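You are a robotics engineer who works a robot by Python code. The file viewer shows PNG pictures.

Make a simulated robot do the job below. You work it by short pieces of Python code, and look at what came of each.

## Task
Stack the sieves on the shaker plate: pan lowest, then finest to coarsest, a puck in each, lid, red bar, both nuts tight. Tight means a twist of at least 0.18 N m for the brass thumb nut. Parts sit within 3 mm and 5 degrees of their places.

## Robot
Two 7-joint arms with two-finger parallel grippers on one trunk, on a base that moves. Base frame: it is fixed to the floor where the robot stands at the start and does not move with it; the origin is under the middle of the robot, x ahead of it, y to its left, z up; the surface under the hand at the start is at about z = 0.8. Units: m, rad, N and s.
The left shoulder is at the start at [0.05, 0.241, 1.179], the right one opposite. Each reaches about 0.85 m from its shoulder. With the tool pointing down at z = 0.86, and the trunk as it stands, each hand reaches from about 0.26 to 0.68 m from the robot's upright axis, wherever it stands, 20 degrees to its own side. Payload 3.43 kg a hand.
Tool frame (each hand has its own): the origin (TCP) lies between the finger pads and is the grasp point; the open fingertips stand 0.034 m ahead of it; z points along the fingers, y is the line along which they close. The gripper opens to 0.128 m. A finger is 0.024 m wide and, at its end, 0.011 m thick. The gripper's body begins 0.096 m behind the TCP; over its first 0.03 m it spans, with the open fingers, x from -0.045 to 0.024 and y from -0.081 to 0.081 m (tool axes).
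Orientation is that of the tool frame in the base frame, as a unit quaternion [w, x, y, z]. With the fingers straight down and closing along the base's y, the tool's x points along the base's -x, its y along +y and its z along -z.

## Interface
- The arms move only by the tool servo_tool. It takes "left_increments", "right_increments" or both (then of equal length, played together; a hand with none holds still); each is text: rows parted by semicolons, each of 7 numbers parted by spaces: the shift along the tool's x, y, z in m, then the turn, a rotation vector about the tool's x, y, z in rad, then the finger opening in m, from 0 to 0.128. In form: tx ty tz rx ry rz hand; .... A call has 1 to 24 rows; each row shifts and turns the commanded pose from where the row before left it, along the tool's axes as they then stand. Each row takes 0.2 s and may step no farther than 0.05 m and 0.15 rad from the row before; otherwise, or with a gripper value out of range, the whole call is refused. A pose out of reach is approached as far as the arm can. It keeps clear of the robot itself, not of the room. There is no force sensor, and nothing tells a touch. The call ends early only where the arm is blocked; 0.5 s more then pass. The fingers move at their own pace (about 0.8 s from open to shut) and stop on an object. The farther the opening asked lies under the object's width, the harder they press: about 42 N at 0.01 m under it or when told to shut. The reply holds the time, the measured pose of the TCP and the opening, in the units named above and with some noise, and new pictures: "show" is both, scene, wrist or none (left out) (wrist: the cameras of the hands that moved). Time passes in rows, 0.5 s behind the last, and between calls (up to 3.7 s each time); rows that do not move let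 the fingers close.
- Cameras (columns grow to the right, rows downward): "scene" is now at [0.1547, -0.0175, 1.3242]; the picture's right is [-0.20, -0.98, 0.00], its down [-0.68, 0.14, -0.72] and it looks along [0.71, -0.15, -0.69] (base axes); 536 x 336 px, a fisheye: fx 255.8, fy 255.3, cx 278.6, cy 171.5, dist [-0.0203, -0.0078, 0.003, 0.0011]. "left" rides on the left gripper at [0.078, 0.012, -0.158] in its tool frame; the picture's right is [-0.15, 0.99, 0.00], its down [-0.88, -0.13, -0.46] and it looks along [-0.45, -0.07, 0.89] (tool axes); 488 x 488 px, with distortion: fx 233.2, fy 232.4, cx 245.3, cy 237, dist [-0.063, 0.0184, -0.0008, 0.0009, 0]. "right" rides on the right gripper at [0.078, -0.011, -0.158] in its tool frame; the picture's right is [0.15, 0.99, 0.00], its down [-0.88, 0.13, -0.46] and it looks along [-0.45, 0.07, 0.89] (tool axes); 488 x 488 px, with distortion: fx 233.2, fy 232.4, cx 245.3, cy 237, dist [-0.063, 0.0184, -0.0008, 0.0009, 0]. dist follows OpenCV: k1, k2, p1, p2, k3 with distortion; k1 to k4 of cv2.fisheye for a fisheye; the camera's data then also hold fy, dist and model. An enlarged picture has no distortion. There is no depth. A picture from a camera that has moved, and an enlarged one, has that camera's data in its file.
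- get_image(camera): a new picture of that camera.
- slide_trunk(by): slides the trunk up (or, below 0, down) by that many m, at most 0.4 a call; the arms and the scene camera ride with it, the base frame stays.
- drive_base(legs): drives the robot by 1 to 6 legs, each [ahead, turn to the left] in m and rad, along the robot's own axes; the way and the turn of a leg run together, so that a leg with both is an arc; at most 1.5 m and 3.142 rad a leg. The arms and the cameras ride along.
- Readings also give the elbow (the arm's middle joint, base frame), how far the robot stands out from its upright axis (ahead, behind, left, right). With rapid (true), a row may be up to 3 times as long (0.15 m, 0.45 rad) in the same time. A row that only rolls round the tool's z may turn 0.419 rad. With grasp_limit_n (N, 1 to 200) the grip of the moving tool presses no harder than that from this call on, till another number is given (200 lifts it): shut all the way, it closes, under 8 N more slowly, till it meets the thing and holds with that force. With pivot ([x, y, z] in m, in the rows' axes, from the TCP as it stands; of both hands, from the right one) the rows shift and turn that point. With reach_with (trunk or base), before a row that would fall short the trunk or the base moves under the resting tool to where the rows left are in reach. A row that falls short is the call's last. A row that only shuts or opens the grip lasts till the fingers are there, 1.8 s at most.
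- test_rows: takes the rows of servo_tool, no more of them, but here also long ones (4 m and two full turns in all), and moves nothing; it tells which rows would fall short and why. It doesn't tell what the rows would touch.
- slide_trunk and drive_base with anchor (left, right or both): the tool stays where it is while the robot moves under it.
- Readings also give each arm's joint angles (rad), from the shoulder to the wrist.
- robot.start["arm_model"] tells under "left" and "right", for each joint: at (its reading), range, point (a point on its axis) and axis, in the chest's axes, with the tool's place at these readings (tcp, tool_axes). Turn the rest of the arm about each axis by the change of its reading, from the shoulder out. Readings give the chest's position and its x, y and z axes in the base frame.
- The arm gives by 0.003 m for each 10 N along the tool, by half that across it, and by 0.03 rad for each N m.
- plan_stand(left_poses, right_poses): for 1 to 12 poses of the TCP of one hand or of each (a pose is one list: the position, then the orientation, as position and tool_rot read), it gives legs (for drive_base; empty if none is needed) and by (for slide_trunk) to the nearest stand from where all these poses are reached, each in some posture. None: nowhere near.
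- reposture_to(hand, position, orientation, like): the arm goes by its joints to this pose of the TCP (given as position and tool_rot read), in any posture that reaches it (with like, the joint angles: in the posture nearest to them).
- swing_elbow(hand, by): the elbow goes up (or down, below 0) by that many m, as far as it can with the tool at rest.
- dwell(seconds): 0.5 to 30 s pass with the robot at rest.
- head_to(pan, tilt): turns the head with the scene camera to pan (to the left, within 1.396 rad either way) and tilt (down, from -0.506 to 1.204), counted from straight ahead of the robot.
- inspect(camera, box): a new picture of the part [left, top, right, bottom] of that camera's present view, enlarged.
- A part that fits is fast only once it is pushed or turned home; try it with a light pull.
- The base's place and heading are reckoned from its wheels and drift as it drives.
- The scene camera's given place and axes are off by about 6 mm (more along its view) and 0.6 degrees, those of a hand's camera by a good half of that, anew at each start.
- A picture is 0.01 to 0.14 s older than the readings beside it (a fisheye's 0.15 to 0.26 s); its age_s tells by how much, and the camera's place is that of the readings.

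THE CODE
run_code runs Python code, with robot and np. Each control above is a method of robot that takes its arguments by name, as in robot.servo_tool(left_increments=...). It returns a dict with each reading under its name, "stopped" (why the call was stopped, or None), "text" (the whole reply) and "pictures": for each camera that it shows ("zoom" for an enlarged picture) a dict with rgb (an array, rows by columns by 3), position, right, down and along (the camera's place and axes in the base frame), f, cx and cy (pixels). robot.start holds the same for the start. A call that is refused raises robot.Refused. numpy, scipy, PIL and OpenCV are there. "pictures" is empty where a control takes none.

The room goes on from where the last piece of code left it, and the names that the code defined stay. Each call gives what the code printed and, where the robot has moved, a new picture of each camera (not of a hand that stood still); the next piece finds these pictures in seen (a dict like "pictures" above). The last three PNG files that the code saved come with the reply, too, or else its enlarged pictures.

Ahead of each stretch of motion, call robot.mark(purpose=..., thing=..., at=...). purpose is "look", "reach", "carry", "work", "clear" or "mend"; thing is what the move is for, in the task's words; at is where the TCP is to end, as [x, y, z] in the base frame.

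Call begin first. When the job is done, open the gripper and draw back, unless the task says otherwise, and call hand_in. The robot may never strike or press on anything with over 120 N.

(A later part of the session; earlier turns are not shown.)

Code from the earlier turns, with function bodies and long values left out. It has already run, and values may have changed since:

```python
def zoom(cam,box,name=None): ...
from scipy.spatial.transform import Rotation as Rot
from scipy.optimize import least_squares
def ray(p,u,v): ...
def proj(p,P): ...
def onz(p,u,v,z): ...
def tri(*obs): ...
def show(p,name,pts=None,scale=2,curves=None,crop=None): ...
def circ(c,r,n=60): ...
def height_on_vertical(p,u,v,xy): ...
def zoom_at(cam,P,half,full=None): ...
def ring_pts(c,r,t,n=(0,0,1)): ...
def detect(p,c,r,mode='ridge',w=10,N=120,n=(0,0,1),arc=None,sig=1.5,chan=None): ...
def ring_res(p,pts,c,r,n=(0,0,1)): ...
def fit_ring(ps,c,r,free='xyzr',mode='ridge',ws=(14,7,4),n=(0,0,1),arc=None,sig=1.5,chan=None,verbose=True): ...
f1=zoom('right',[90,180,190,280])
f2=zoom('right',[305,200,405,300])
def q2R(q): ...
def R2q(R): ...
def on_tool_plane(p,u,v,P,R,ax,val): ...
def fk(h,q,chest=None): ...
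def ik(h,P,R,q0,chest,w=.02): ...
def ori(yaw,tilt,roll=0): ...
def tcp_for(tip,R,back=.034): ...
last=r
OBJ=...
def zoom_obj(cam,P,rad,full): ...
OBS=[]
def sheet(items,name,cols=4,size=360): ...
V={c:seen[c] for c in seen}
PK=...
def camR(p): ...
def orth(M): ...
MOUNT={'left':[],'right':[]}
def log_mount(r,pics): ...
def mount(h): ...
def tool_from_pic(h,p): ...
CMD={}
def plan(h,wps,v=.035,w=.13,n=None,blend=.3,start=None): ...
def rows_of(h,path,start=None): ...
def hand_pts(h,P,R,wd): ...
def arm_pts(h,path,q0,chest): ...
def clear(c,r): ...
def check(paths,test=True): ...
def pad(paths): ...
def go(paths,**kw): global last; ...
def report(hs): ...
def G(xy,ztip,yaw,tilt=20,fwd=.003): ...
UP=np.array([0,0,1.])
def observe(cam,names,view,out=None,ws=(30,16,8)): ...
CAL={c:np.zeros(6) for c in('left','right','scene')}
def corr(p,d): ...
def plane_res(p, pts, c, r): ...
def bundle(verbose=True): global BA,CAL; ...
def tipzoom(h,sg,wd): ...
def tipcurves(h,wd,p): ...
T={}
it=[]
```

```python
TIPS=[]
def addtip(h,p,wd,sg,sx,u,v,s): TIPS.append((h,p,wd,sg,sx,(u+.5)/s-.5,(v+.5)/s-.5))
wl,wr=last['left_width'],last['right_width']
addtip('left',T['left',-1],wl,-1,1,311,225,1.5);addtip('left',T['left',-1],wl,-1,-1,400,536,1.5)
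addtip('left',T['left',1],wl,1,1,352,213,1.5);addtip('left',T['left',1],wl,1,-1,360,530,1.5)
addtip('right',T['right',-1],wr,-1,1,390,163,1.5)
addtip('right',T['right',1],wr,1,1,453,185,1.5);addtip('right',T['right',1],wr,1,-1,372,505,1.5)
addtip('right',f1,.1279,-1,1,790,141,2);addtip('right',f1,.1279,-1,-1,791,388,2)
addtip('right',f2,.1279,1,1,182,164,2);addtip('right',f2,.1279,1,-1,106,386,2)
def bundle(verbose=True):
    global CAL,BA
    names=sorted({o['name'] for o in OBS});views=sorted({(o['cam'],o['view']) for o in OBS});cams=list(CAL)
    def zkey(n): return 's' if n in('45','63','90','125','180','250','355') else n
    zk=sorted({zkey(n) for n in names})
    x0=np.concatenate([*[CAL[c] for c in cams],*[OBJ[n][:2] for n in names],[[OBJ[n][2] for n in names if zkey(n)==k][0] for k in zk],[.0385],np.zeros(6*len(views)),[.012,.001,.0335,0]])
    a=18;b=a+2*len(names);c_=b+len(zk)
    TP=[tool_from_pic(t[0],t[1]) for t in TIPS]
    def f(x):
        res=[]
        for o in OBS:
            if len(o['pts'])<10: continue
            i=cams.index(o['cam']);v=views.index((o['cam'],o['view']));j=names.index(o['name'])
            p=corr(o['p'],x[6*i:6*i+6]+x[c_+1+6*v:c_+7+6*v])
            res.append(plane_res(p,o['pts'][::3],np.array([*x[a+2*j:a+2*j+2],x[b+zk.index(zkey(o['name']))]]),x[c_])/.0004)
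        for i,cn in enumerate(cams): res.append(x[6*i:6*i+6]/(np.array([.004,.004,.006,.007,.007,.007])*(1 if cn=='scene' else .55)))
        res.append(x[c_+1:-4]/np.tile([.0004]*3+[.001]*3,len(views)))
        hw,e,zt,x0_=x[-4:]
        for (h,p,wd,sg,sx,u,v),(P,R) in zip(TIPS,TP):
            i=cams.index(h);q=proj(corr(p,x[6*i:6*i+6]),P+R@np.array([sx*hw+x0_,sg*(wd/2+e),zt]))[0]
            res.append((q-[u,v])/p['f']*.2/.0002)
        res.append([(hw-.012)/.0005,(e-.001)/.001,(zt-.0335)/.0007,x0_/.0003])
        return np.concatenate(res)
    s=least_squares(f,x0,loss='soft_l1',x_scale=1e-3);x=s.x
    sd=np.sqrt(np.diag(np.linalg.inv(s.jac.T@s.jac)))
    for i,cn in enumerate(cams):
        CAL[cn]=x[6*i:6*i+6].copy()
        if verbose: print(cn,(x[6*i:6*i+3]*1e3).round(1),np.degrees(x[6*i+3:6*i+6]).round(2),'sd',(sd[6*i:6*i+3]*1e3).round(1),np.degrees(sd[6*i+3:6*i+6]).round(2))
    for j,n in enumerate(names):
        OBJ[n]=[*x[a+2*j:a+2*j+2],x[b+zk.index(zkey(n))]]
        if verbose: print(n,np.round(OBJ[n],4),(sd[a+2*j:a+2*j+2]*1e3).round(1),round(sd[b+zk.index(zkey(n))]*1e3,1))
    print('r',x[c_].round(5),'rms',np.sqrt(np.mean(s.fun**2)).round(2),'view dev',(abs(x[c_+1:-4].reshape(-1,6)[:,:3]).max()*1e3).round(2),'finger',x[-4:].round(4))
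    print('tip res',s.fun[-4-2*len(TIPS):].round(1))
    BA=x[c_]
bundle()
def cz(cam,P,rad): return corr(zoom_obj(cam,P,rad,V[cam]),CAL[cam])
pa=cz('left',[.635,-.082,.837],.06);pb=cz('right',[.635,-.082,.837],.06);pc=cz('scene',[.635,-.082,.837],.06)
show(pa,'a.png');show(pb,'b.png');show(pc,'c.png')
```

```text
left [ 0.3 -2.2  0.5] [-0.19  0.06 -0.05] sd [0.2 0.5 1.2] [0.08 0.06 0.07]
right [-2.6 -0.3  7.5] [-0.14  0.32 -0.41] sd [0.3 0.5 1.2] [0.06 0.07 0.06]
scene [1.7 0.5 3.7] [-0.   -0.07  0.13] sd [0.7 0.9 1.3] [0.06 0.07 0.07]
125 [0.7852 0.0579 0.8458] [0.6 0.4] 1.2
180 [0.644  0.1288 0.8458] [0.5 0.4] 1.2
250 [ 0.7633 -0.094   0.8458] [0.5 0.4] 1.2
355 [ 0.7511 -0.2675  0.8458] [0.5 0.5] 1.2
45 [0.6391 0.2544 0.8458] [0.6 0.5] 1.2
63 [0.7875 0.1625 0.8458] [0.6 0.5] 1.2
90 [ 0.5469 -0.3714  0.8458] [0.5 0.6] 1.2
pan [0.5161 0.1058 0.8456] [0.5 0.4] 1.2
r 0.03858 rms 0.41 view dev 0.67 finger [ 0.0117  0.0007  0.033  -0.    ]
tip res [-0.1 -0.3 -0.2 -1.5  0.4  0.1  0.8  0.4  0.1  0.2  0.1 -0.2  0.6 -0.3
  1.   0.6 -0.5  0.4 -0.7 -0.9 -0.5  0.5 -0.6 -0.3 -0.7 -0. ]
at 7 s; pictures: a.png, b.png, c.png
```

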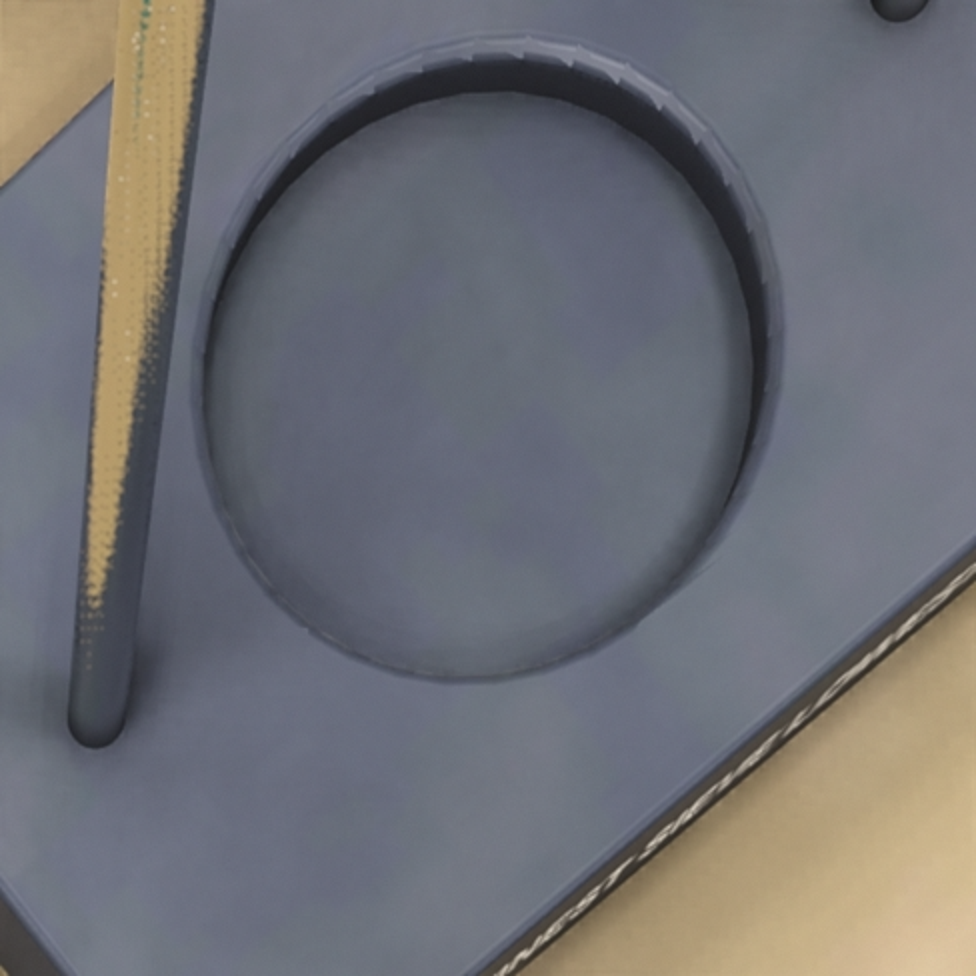

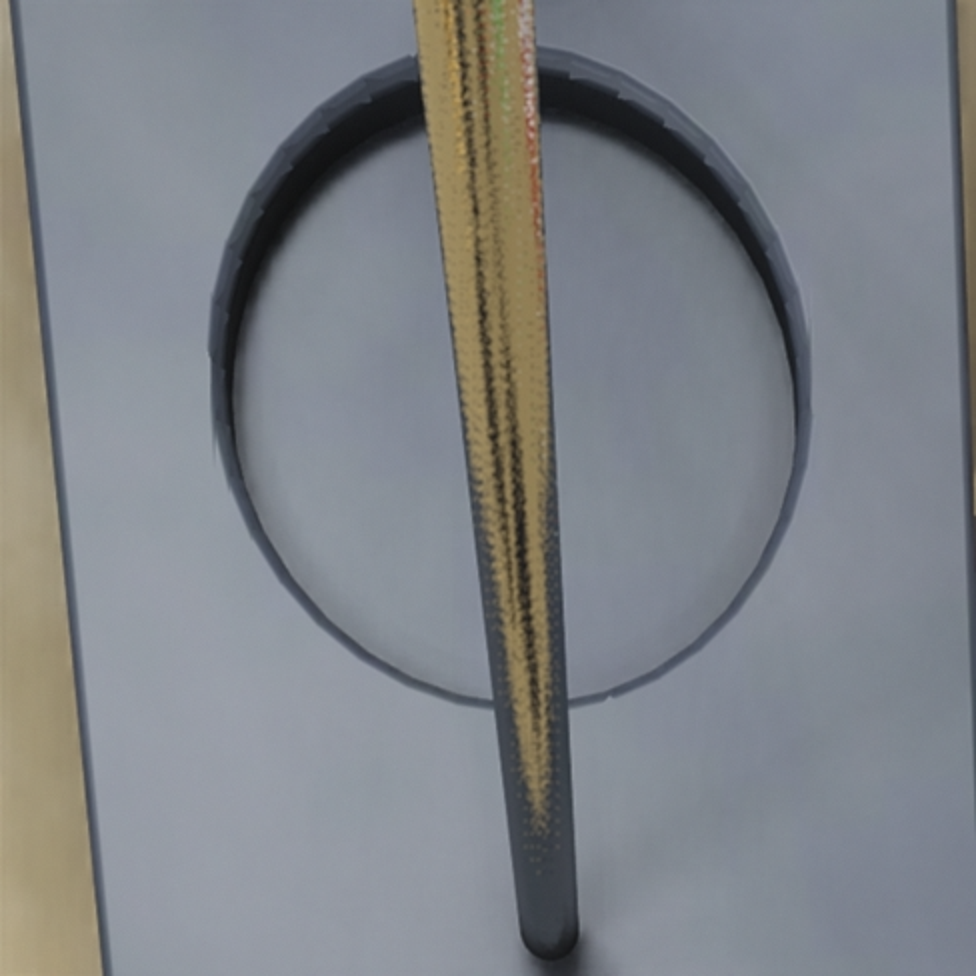

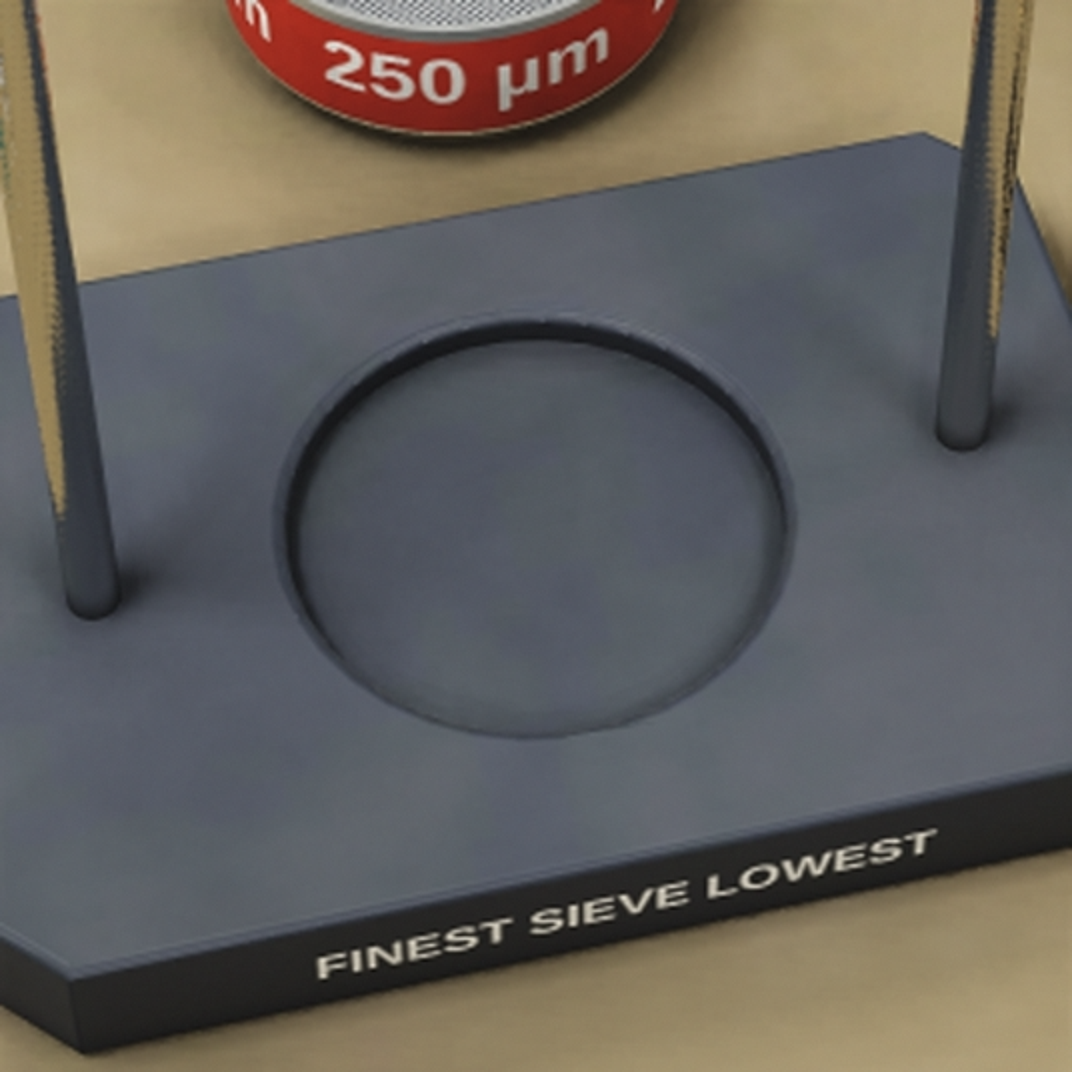

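```python
def fit_pts(obs,c,r,free='xyzr'):
    x=np.array([*c,r],float);idx=['xyzr'.index(k) for k in free]
    def f(v):
        y=x.copy();y[idx]=v
        return np.concatenate([plane_res(p,np.array(q,float),y[:3],y[3]) for p,q in obs])*1e3
    s=least_squares(f,x[idx],loss='soft_l1',f_scale=.3,x_scale=1e-3);x[idx]=s.x
    print('  fit',x.round(4),'rms mm',np.sqrt(np.mean(s.fun**2)).round(2));return x
h2=lambda L:(np.array(L,float)+.5)/2-.5
rec=fit_pts([(pa,h2([(500,33),(783,330),(480,684),(192,370),(700,570),(300,622)])),(pb,h2([(410,57),(560,46),(811,380),(209,350),(480,707),(610,700),(280,580),(745,600)])),(pc,h2([(530,312),(797,510),(535,739),(273,540)]))],[.635,-.082,.835],.04)
flo=fit_pts([(pa,h2([(500,92),(752,380),(380,122),(650,132),(730,250),(260,222)])),(pb,h2([(400,125),(570,113),(795,420),(233,400),(290,210),(720,195)])),(pc,h2([(535,339),(779,500),(299,530),(400,378),(680,375)]))],[.635,-.082,.83],.038)
print('rodL',tri((pa,96/2,721/2),(pc,93/2,600/2)),'rodR',tri((pb,549/2,930/2),(pc,962/2,432/2)))
m1=cz('left',[.459,.328,.818],.03);m2=cz('scene',[.459,.328,.818],.03);m3=cz('right',[.437,-.406,.818],.03)
q1=cz('right',[.655,-.282,.822],.05);q2=cz('scene',[.655,-.282,.822],.05)
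show(q1,'a.png');show(q2,'b.png')
q3=cz('scene',[.637,-.083,1.075],.075);show(q3,'c.png')
```

```text
fit [ 0.6353 -0.0839  0.8356  0.0388] rms mm 0.28
  fit [ 0.6355 -0.0842  0.8304  0.0367] rms mm 0.51
rodL (array([ 0.633 , -0.0177,  0.8365]), [0.0001, 0.0001]) rodR (array([ 0.6372, -0.1497,  0.8354]), [0.0, 0.0])
at 7 s; pictures: a.png, b.png, c.png
```

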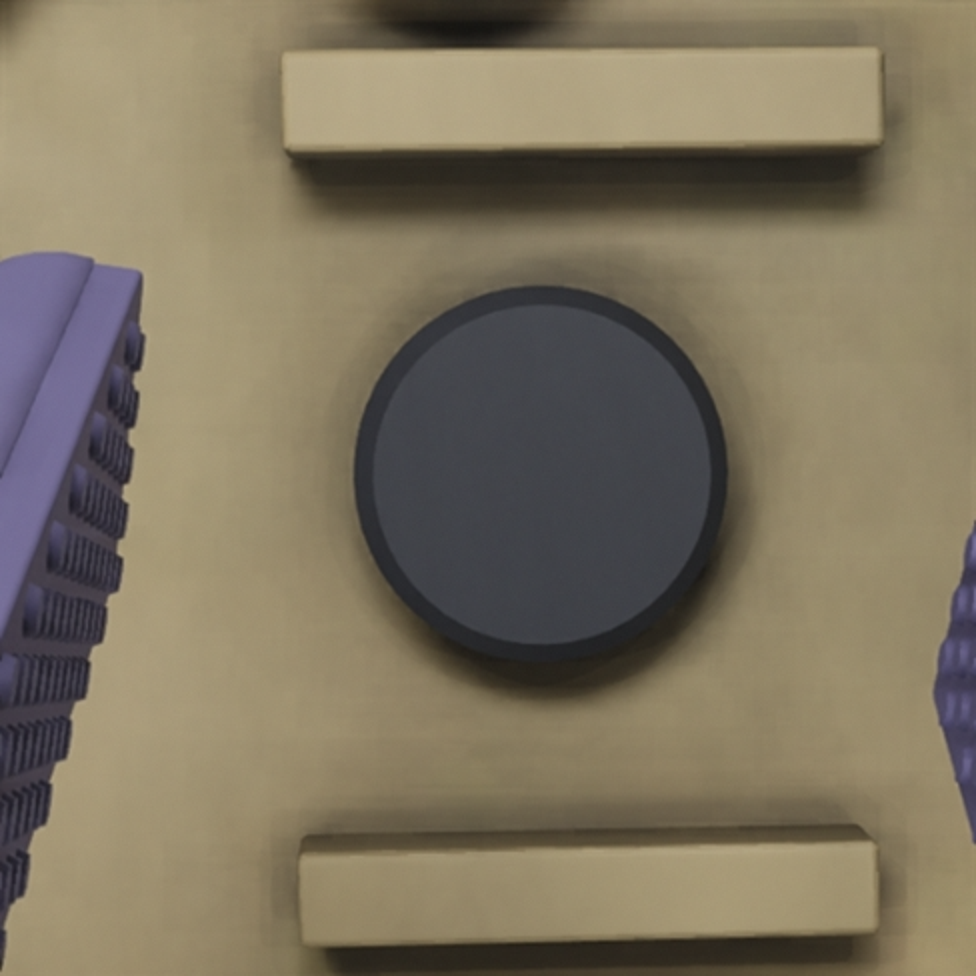

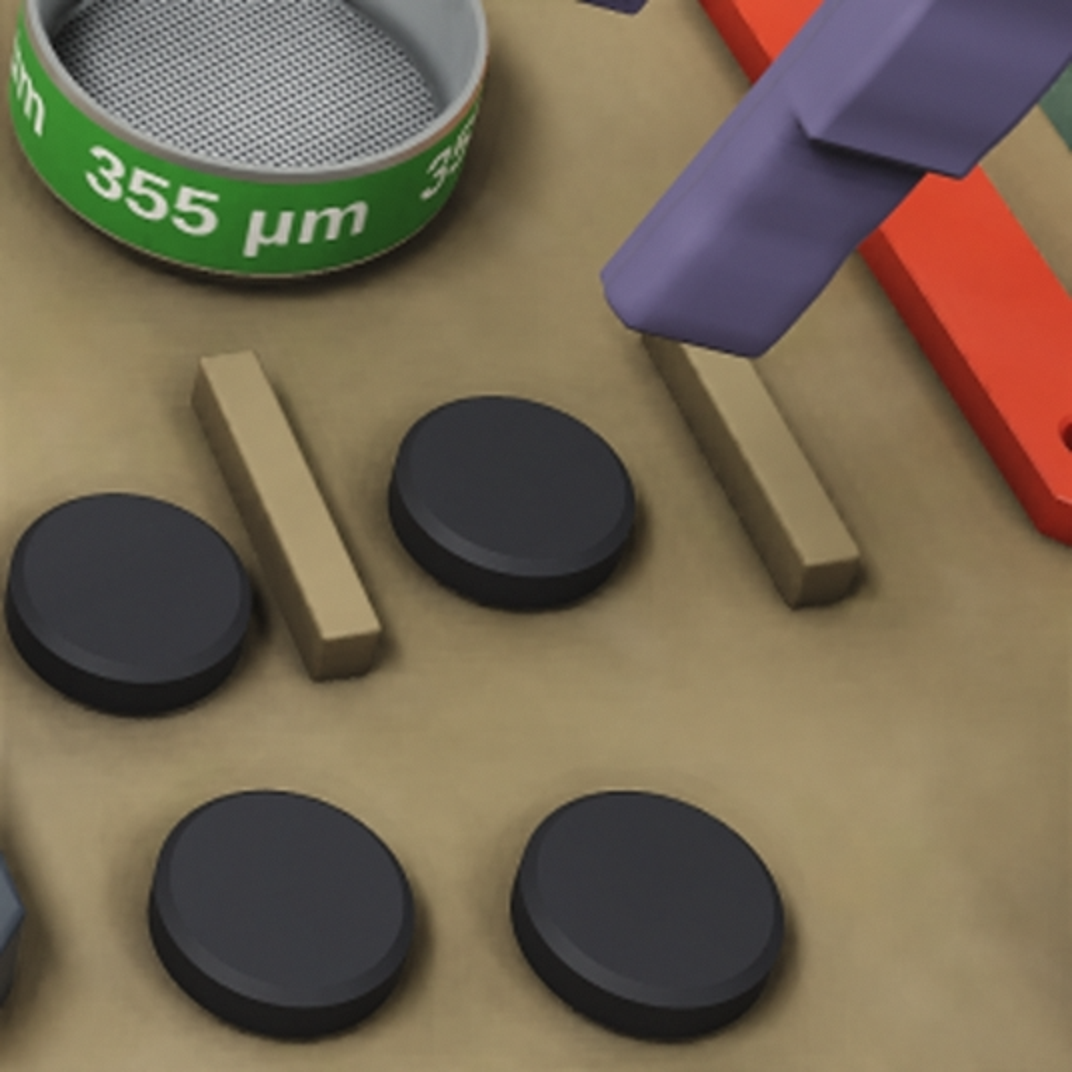

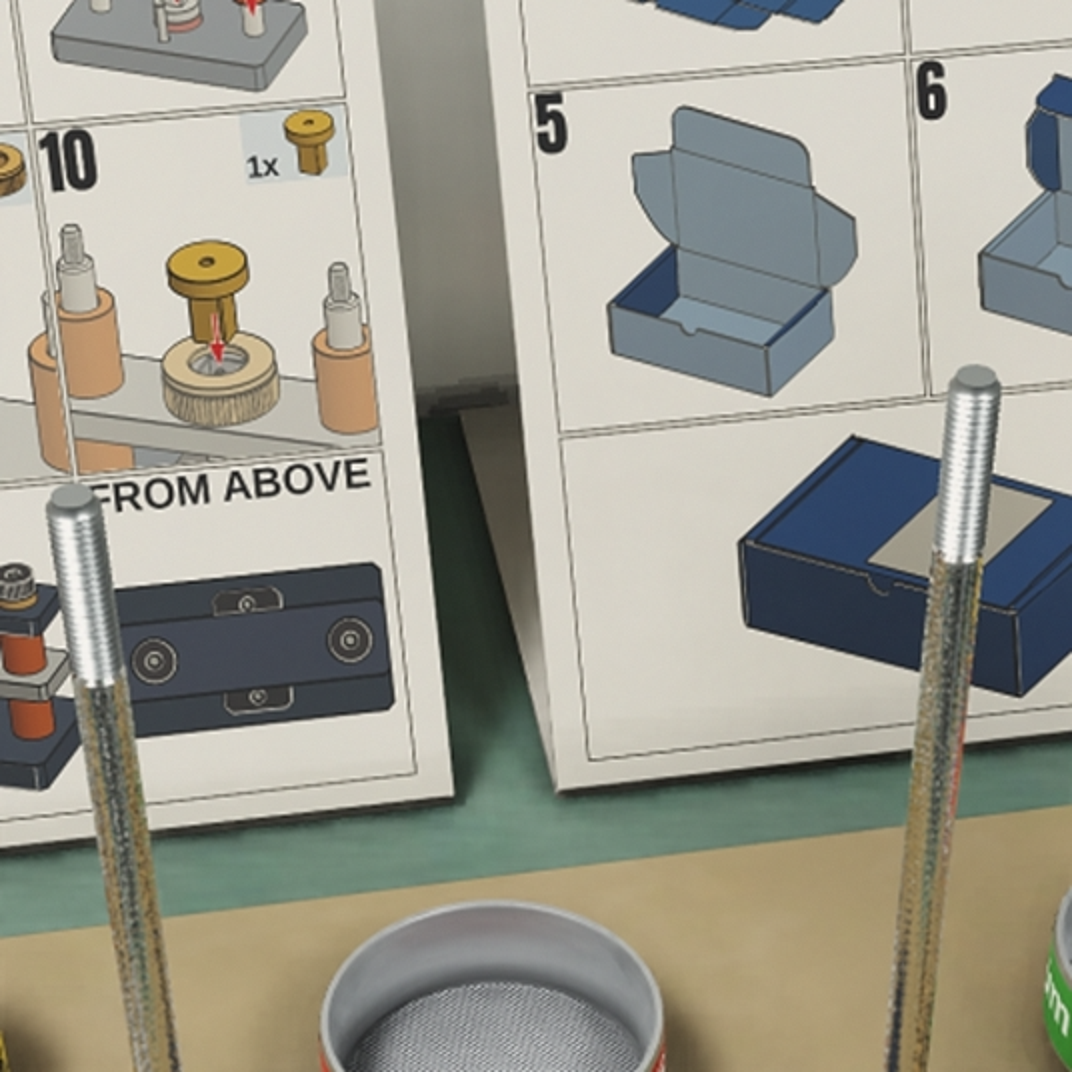

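```python
STK=np.array([.6352,-.0838]);RODS=[np.array([.633,-.0177]),np.array([.6372,-.1497])]
A,e=tri((q1,283/2,52/2),(q2,322/2,640/2));print(A,e,height_on_vertical(q2,313/2,680/2,A[:2]))
A,e=tri((q1,300/2,853/2),(q2,803/2,567/2));print(A,e,height_on_vertical(q2,793/2,608/2,A[:2]))
pk=fit_pts([(q1,h2([(541,305),(711,475),(541,644),(372,475)])),(q2,h2([(495,396),(402,470),(530,560),(623,490)]))],[.655,-.282,.826],.017)
print(fit_pts([(q1,h2([(541,286),(727,475),(541,661),(355,475)]))],[.655,-.282,pk[2]-.002],.019,'xyr'))
print(fit_pts([(q2,h2([(530,609),(450,588),(600,590)]))],[*pk[:2],.817],.0187,'z'))
print(height_on_vertical(q3,72/2,495/2,RODS[0]),height_on_vertical(q3,975/2,377/2,RODS[1]))
print(height_on_vertical(q3,100/2,678/2,RODS[0]),height_on_vertical(q3,957/2,553/2,RODS[1]))
```

```text
[ 0.6346 -0.2385  0.8247] [0.0001, 0.0001] [ 0.6344 -0.2387  0.8146]
[ 0.6329 -0.3181  0.8247] [0.0002, 0.0002] [ 0.6322 -0.3189  0.8149]
  fit [ 0.6587 -0.2803  0.826   0.0171] rms mm 0.32
  fit [ 0.6587 -0.2805  0.824   0.0187] rms mm 0.03
[ 0.65865942 -0.28049403  0.82395175  0.01872494]
  fit [ 0.6587 -0.2803  0.8157  0.0187] rms mm 0.6
[ 0.65867849 -0.28032409  0.81569394  0.0187    ]
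[ 0.633  -0.0175  1.0883] [ 0.6373 -0.1494  1.0875]
[ 0.633  -0.0176  1.0561] [ 0.6373 -0.1494  1.0561]
at 7 s; pictures: none, as the robot has not moved
```

```python
_plan=plan
def plan(h,wps,**kw):
    """as before, but the opening is ordered in one step at the start of each leg"""
    out=_plan(h,wps,**kw)
    s0=kw.get('start') or CMD[h]
    Ws=[s0[2]]+[w[2] for w in wps];k=0;res=[]
    for P,R,wd in out:
        while k<len(wps)-1 and not(min(Ws[k],Ws[k+1])-1e-9<=wd<=max(Ws[k],Ws[k+1])+1e-9): k+=1
        if abs(wd-Ws[k])<1e-9 : res.append((P,R,Ws[k]))
        else: res.append((P,R,Ws[k+1]))
    return res
MAT=.8155
PK['R4']=[.6587,-.2804,.8258]
Pl,Rl=G(OBJ['pan'],.829,-30);Pr,Rr=G(PK['R4'],MAT+.0013+.0041,80,fwd=.0045)
Pr=Pr;pl=plan('left',[(Pl,Rl,.10)],v=.022,n=5);pr=plan('right',[(Pr,Rr,.055)],v=.022,n=5)
print([p[2] for p in pl])
robot.mark(purpose='reach',thing='pan',at=list(map(float,Pl)))
go({'left':pl,'right':pr})
```

```text
[0.1, 0.1, 0.1, 0.1, 0.1]
left t 8.3 P [0.5083 0.1077 0.8629] err mm [-0.3 -2.4  2. ] rot deg [-0.14 -0.13 -0.02] w 0.1003 q [ 1.42  0.77 -1.78  2.27  0.96 -1.23 -2.05]
right t 8.3 P [ 0.6569 -0.2866  0.8532] err mm [-0.6  0.8  0.3] rot deg [0.07 0.01 0.  ] w 0.0548 q [ 1.3   0.95 -1.49  1.41 -1.41  1.21 -1.01]
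chest [0.1292, -0.0004, 1.179] [0.1312, -0.0009, 0.005]
at 8 s; pictures: scene, right, left
```

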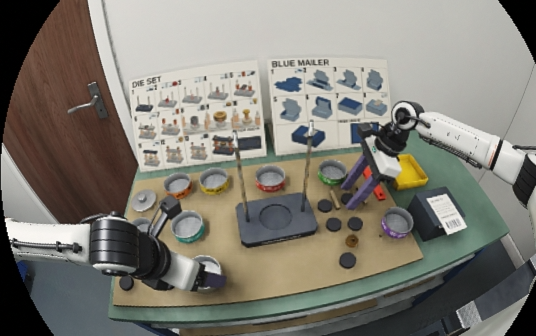

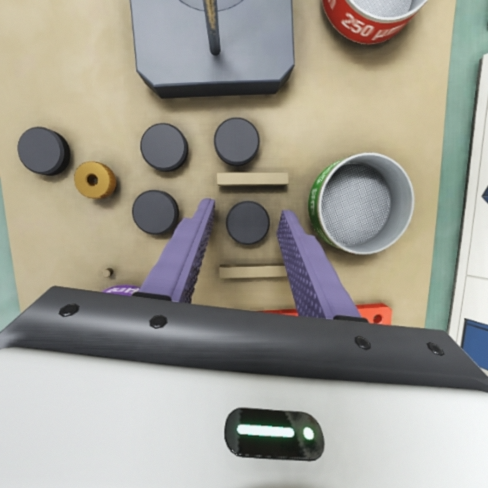

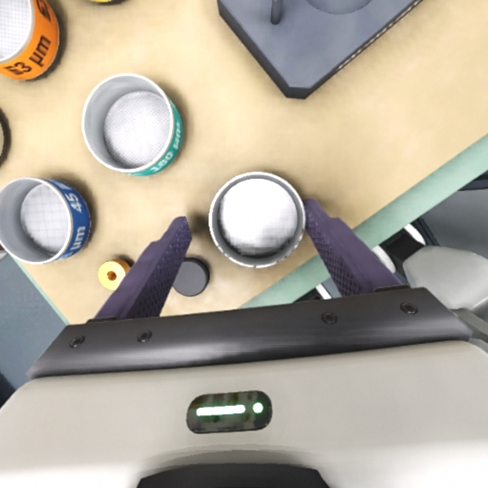

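```python
V['scene']=seen['scene']
def rim(cam,c,r=None,free='xy',ws=(60,30,14,6),rad=.058,arc=None):
    p=cz(cam,c,rad);x=fit_ring(p,c,r or BA,'xy',ws=ws,sig=2.5,verbose=False,arc=arc);x=fit_ring(p,x[:3],r or BA,free,ws=(8,5),sig=2.5,arc=arc)
    return x,p
x,p=rim('left',[.513,.099,.8456],free='xyz');print(OBJ['pan'])
show(p,'a.png',curves=[circ(x[:3],x[3]),circ(OBJ['pan'],BA,20)])
p2=cz('scene',[.515,.106,.84],.08);show(p2,'b.png',curves=[circ(OBJ['pan'],BA,40)])
print(last['text'])
for n in('180','45'): rim('left',OBJ[n],free='xyz');print(OBJ[n])
```

```text
ring [0.5121 0.0936 0.8456 0.0386 0.     0.    ] n 119 med 0.25 in 0.97
[np.float64(0.5161390443760074), np.float64(0.10576293768944875), np.float64(0.845582512794567)]
time_s: 8.3
left_position: [0.5102, 0.1091, 0.8621]
left_tool_rot: [0.045, 0.951, -0.256, 0.169]
left_width: 0.1003
left_joint angles: [1.419, 0.771, -1.782, 2.274, 0.963, -1.227, -2.047]
left_elbow: [0.4097, 0.4423, 1.1396]
right_position: [0.6552, -0.2879, 0.8534]
right_tool_rot: [-0.112, 0.755, 0.632, 0.133]
right_width: 0.0548
right_joint angles: [1.297, 0.949, -1.491, 1.408, -1.407, 1.206, -1.007]
right_elbow: [0.3669, -0.4821, 1.1285]
left joints allow a turn about the tool's z of: [1.396, -5.934]
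right joints allow a turn about the tool's z of: [4.014, -1.92]
trunk travel left (down, up): [-0.35, 0.051]
robot x, y, heading: [0.1312, -0.0009, 0.005]
stands out: [0.589, 0.28, 0.507, 0.543]
chest position: [0.1292, -0.0004, 1.179]
chest axes: [[1.0, 0.0017, 0.0001], [-0.0017, 1.0, 0.0001], [-0.0001, -0.0001, 1.0]]
head pan, tilt: [-0.204, 0.763]
  ring [0.6417 0.1291 0.8451 0.0386 0.     0.    ] n 120 med 0.21 in 0.97
[np.float64(0.6440462006594959), np.float64(0.128774419177461), np.float64(0.8457847954464072)]
  ring [0.6367 0.2552 0.845  0.0386 0.     0.    ] n 112 med 0.22 in 0.95
[np.float64(0.6390712388593703), np.float64(0.25439631978182015), np.float64(0.8457847954464072)]
at 8 s; pictures: a.png, b.png
```

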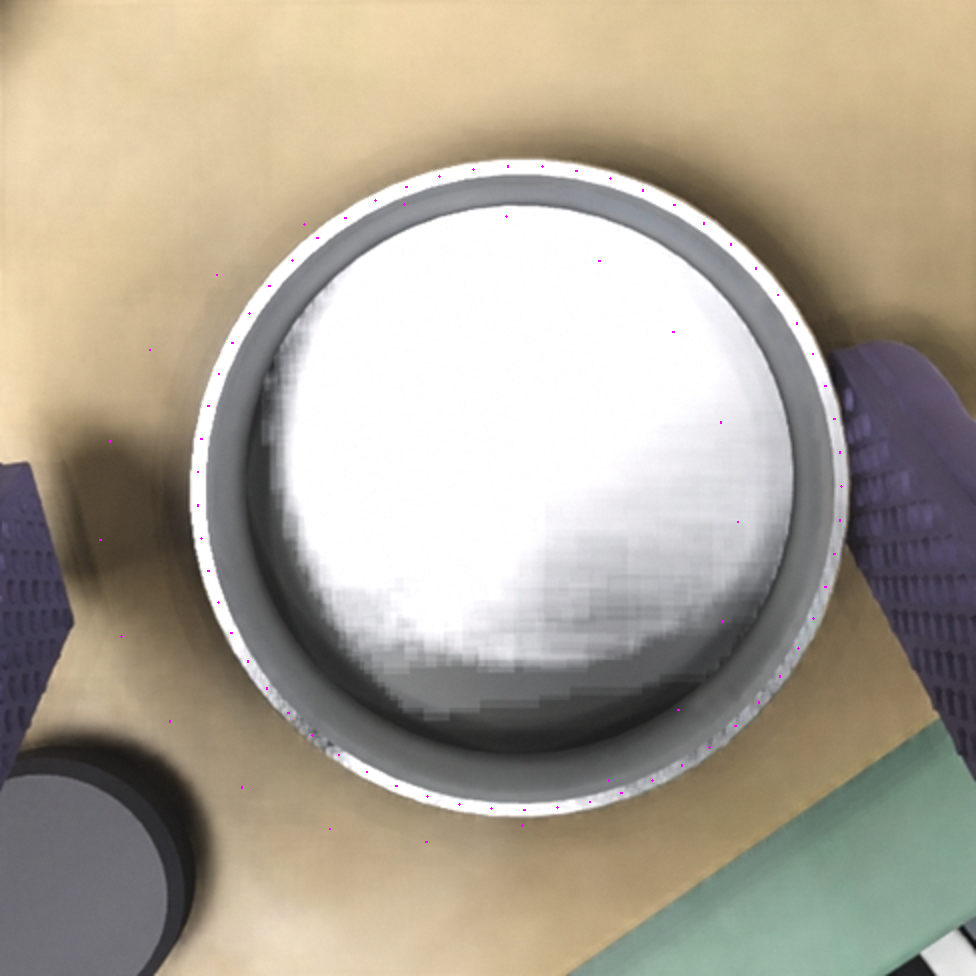

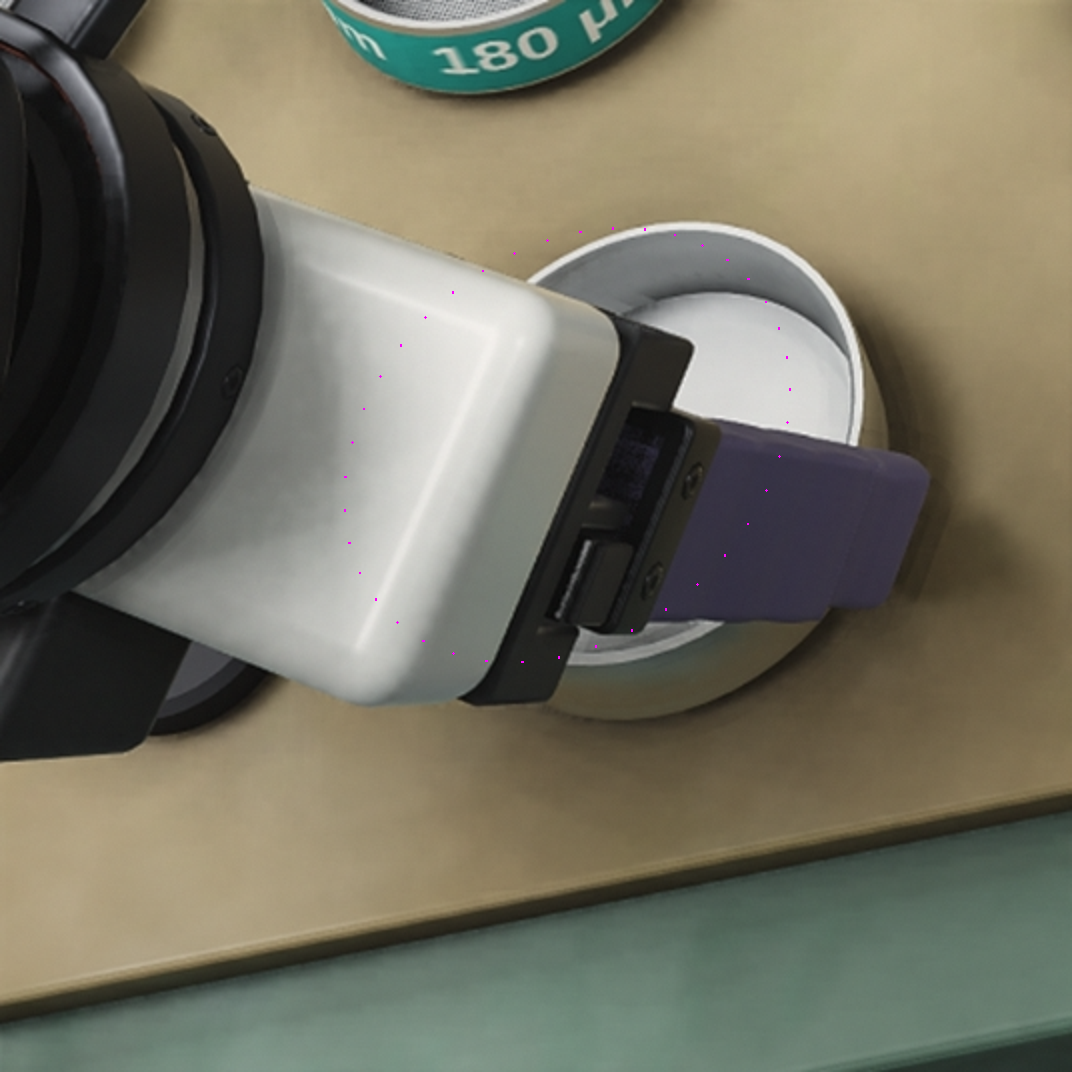

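```python
xs=fit_ring(p2,[.513,.094,.8456],BA,'xy',ws=(16,8,4),sig=2.5)
Pm,Rm=tool_from_pic('left',V['left'])
print('pan in tool',(Rm.T@(x[:3]-Pm)).round(4))
d=np.array([x[0],x[1],0])-np.array([OBJ['pan'][0],OBJ['pan'][1],0])-np.array([*(Pm-CMD['left'][0])[:2],0])
print(d)
Pl2=Pl+d
robot.mark(purpose='reach',thing='pan',at=list(map(float,Pl2)))
go({'left':[(Pl+d*.6,Rl,.10),(Pl2,Rl,.10),(Pl2,Rl,0.)],'right':[(Pr,Rr,.055),(Pr,Rr,.055),(Pr,Rr,0.)]},grasp_limit_n=20)
```

```text
ring [0.5141 0.0936 0.8456 0.0386 0.     0.    ] n 60 med 0.02 in 0.98
pan in tool [0.0037 0.0104 0.0198]
[-0.00374916 -0.00982388  0.        ]
left t 11.2 P [0.5054 0.0997 0.8609] err mm [ 0.5 -0.6 -0.1] rot deg [ 0.06 -0.24 -0.04] w 0.0789 q [ 1.41  0.74 -1.78  2.27  0.95 -1.24 -2.02]
right t 11.2 P [ 0.6571 -0.2867  0.8535] err mm [-0.4  0.7  0.6] rot deg [ 0.05 -0.07 -0.06] w 0.0364 q [ 1.3   0.95 -1.49  1.41 -1.41  1.2  -1.  ]
chest [0.1293, -0.0003, 1.179] [0.1313, -0.0009, 0.005]
at 11 s; pictures: scene, right, left
```

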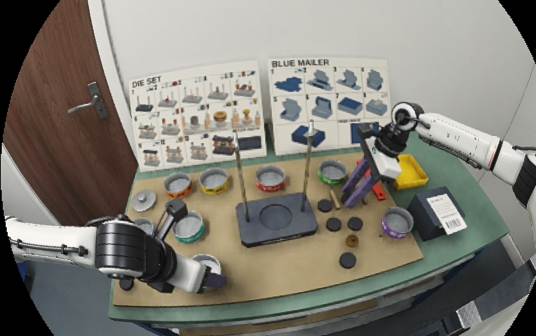

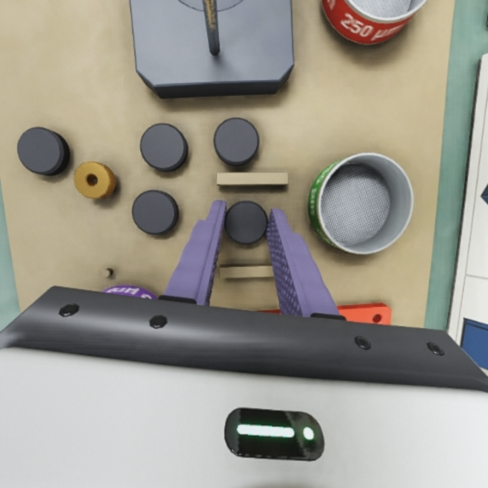

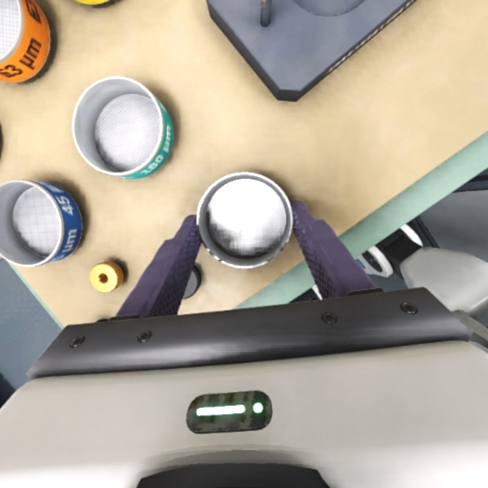

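```python
HELD={}
def held_rim(h,guess=None,free='xyz'):
    P,R=tool_from_pic(h,V[h])
    c=P+R@(guess if guess is not None else HELD[h])
    x,p=rim(h,c,free=free,ws=(30,14,6))
    HELD[h]=R.T@(x[:3]-P);print('in tool',HELD[h].round(4))
    return x,p
x,p=held_rim('left',np.array([.0037,0,.0198]))
PYAW=np.degrees(np.arctan2(RODS[1][0]-RODS[0][0],RODS[0][1]-RODS[1][1]));print(PYAW)
def pose_for(h,c,yaw=None,tilt=20):
    R=ori(PYAW if yaw is None else yaw,tilt,180);return np.array(c,float)-R@HELD[h],R
ZR=[.8606+.025*i for i in range(8)]
Ph,Rh=pose_for('left',[*STK,ZR[0]+.02])
P0,R0_,_=CMD['left']
pl=plan('left',[(P0+UP*.045,R0_,0),(Ph+[-.085,.02,.012],Rh,0),(Ph+[-.045,0,.005],Rh,0)],v=.028)
pl+=plan('left',[(Ph,Rh,0)],v=.011,start=pl[-1])
pr=plan('right',[(CMD['right'][0]+UP*.07,CMD['right'][1],0)],v=.015)
check({'left':pl,'right':pr})
```

```text
ring [0.5152 0.0938 0.8448 0.0386 0.     0.    ] n 97 med 0.09 in 0.98
in tool [0.0052 0.0002 0.019 ]
1.8224326876328734
left 17 rows {'rod0': (0.019, 16, 49), 'rod1': (0.015, 14, 100), 'stack': (0.143, 16, 68)} q [ 1.45 -0.04 -1.63  1.4   1.12 -1.47 -1.63] ikerr 0.0
right 6 rows {'rod0': (0.207, 0, 100), 'rod1': (0.075, 0, 100), 'stack': (0.21, 0, 52)} q [ 1.42  0.97 -1.45  1.46 -1.37  1.34 -0.95] ikerr 0.0
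hand-hand 0.099 16
every row is in reach
at 11 s; pictures: scene, 109_zoom.png
```

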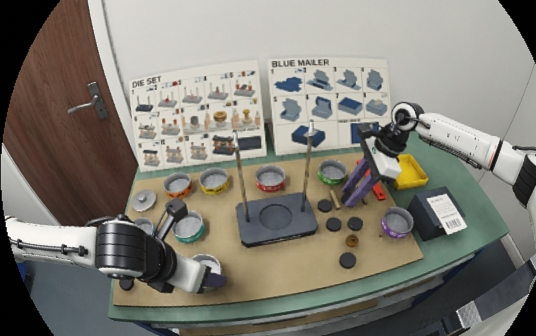

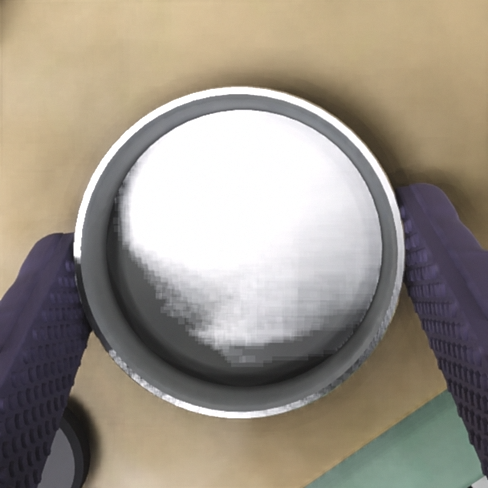

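```python
pl=plan('left',[(P0+UP*.045,R0_,0),(Ph+[-.085,.02,.012],Rh,0),(Ph+[-.05,0,.005],Rh,0)],v=.025)
robot.mark(purpose='carry',thing='pan',at=list(map(float,Ph-UP*.02)))
go({'left':pl,'right':pr})
x,p=held_rim('left')
pa=cz('left',[*STK,.836],.075);show(pa,'a.png',curves=[circ([*STK,.8356],.0388),circ([*RODS[0],.8356],.004,12),circ([*RODS[1],.8356],.004,12)])
```

```text
left t 14.1 P [ 0.5728 -0.0848  0.9024] err mm [-1.  -0.8  0.7] rot deg [-0.04 -0.26 -0.25] w 0.0789 q [ 1.45 -0.02 -1.62  1.59  1.09 -1.55 -1.48]
right t 14.1 P [ 0.6571 -0.2879  0.9215] err mm [-0.3 -0.5 -1.3] rot deg [ 0.01  0.08 -0.13] w 0.0364 q [ 1.4   0.98 -1.44  1.46 -1.38  1.34 -0.95]
chest [0.1293, -0.0003, 1.179] [0.1313, -0.0009, 0.005]
  ring [ 0.5841 -0.0849  0.8864  0.0386  0.      0.    ] n 111 med 0.02 in 0.99
in tool [0.0051 0.0004 0.0189]
at 14 s; pictures: scene, right, left, a.png
```

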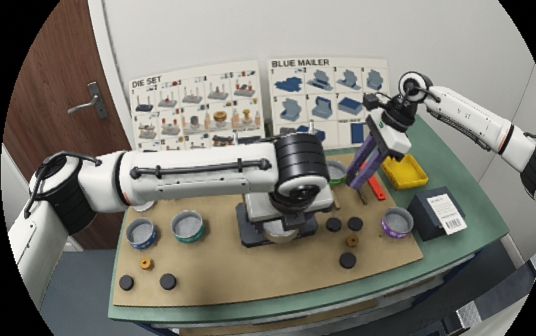

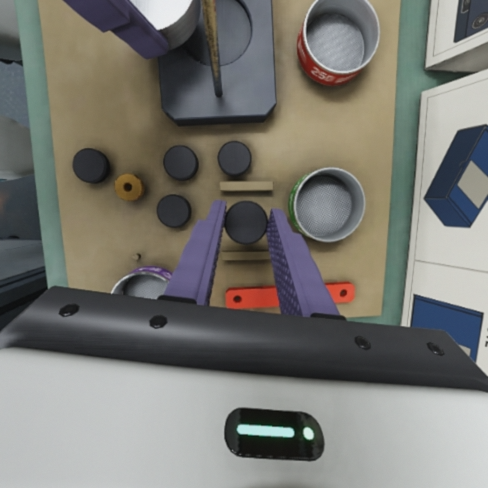

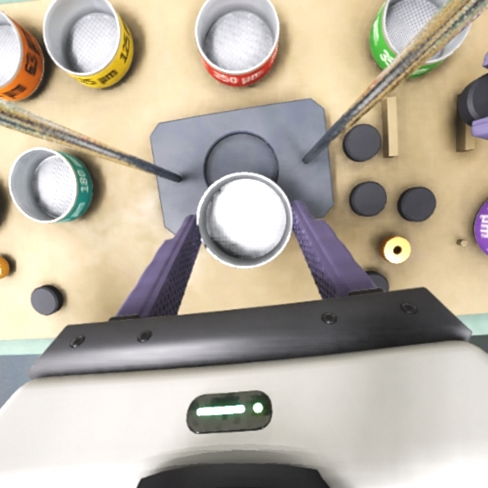

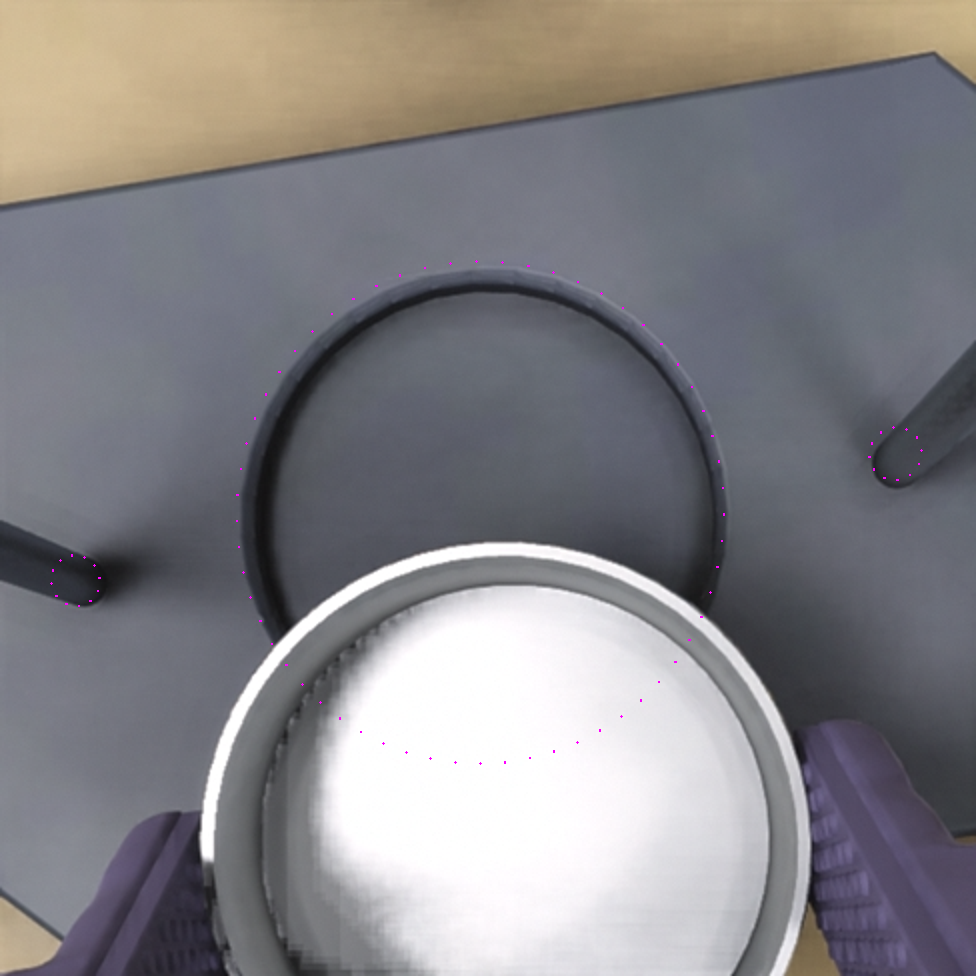

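```python
xr=fit_ring(pa,[*STK,.8304],.0367,'xyr',mode='down',ws=(8,5),arc=[(-95,95)])
Ph,Rh=pose_for('left',[.6347,-.0841,ZR[0]+.008])
pl=plan('left',[(Ph+[-.012,0,.012],Rh,0),(Ph,Rh,0)],v=.010)
go({'left':pl+[pl[-1]]})
x,p=held_rim('left')
pa=cz('left',[*STK,.836],.08);show(pa,'a.png',curves=[circ([*RODS[0],.8356],.004,12),circ([*RODS[1],.8356],.004,12)])
pb=corr(zoom_obj('right',[*STK,.845],.06,V['right']),CAL['right']);show(pb,'b.png')
```

```text
ring [ 0.6355 -0.0851  0.8304  0.0353  0.      0.    ] n 64 med 0.45 in 0.88
left t 15.9 P [ 0.6241 -0.0841  0.886 ] err mm [ 0.6 -0.   1.3] rot deg [-0.1  -0.25 -0.27] w 0.0789 q [ 1.43 -0.05 -1.63  1.38  1.08 -1.46 -1.64]
chest [0.1293, -0.0003, 1.179] [0.1313, -0.0009, 0.005]
  ring [ 0.6353 -0.0842  0.8702  0.0386  0.      0.    ] n 109 med 0.04 in 0.98
in tool [0.005  0.0003 0.0187]
at 16 s; pictures: scene, left, a.png, b.png
```

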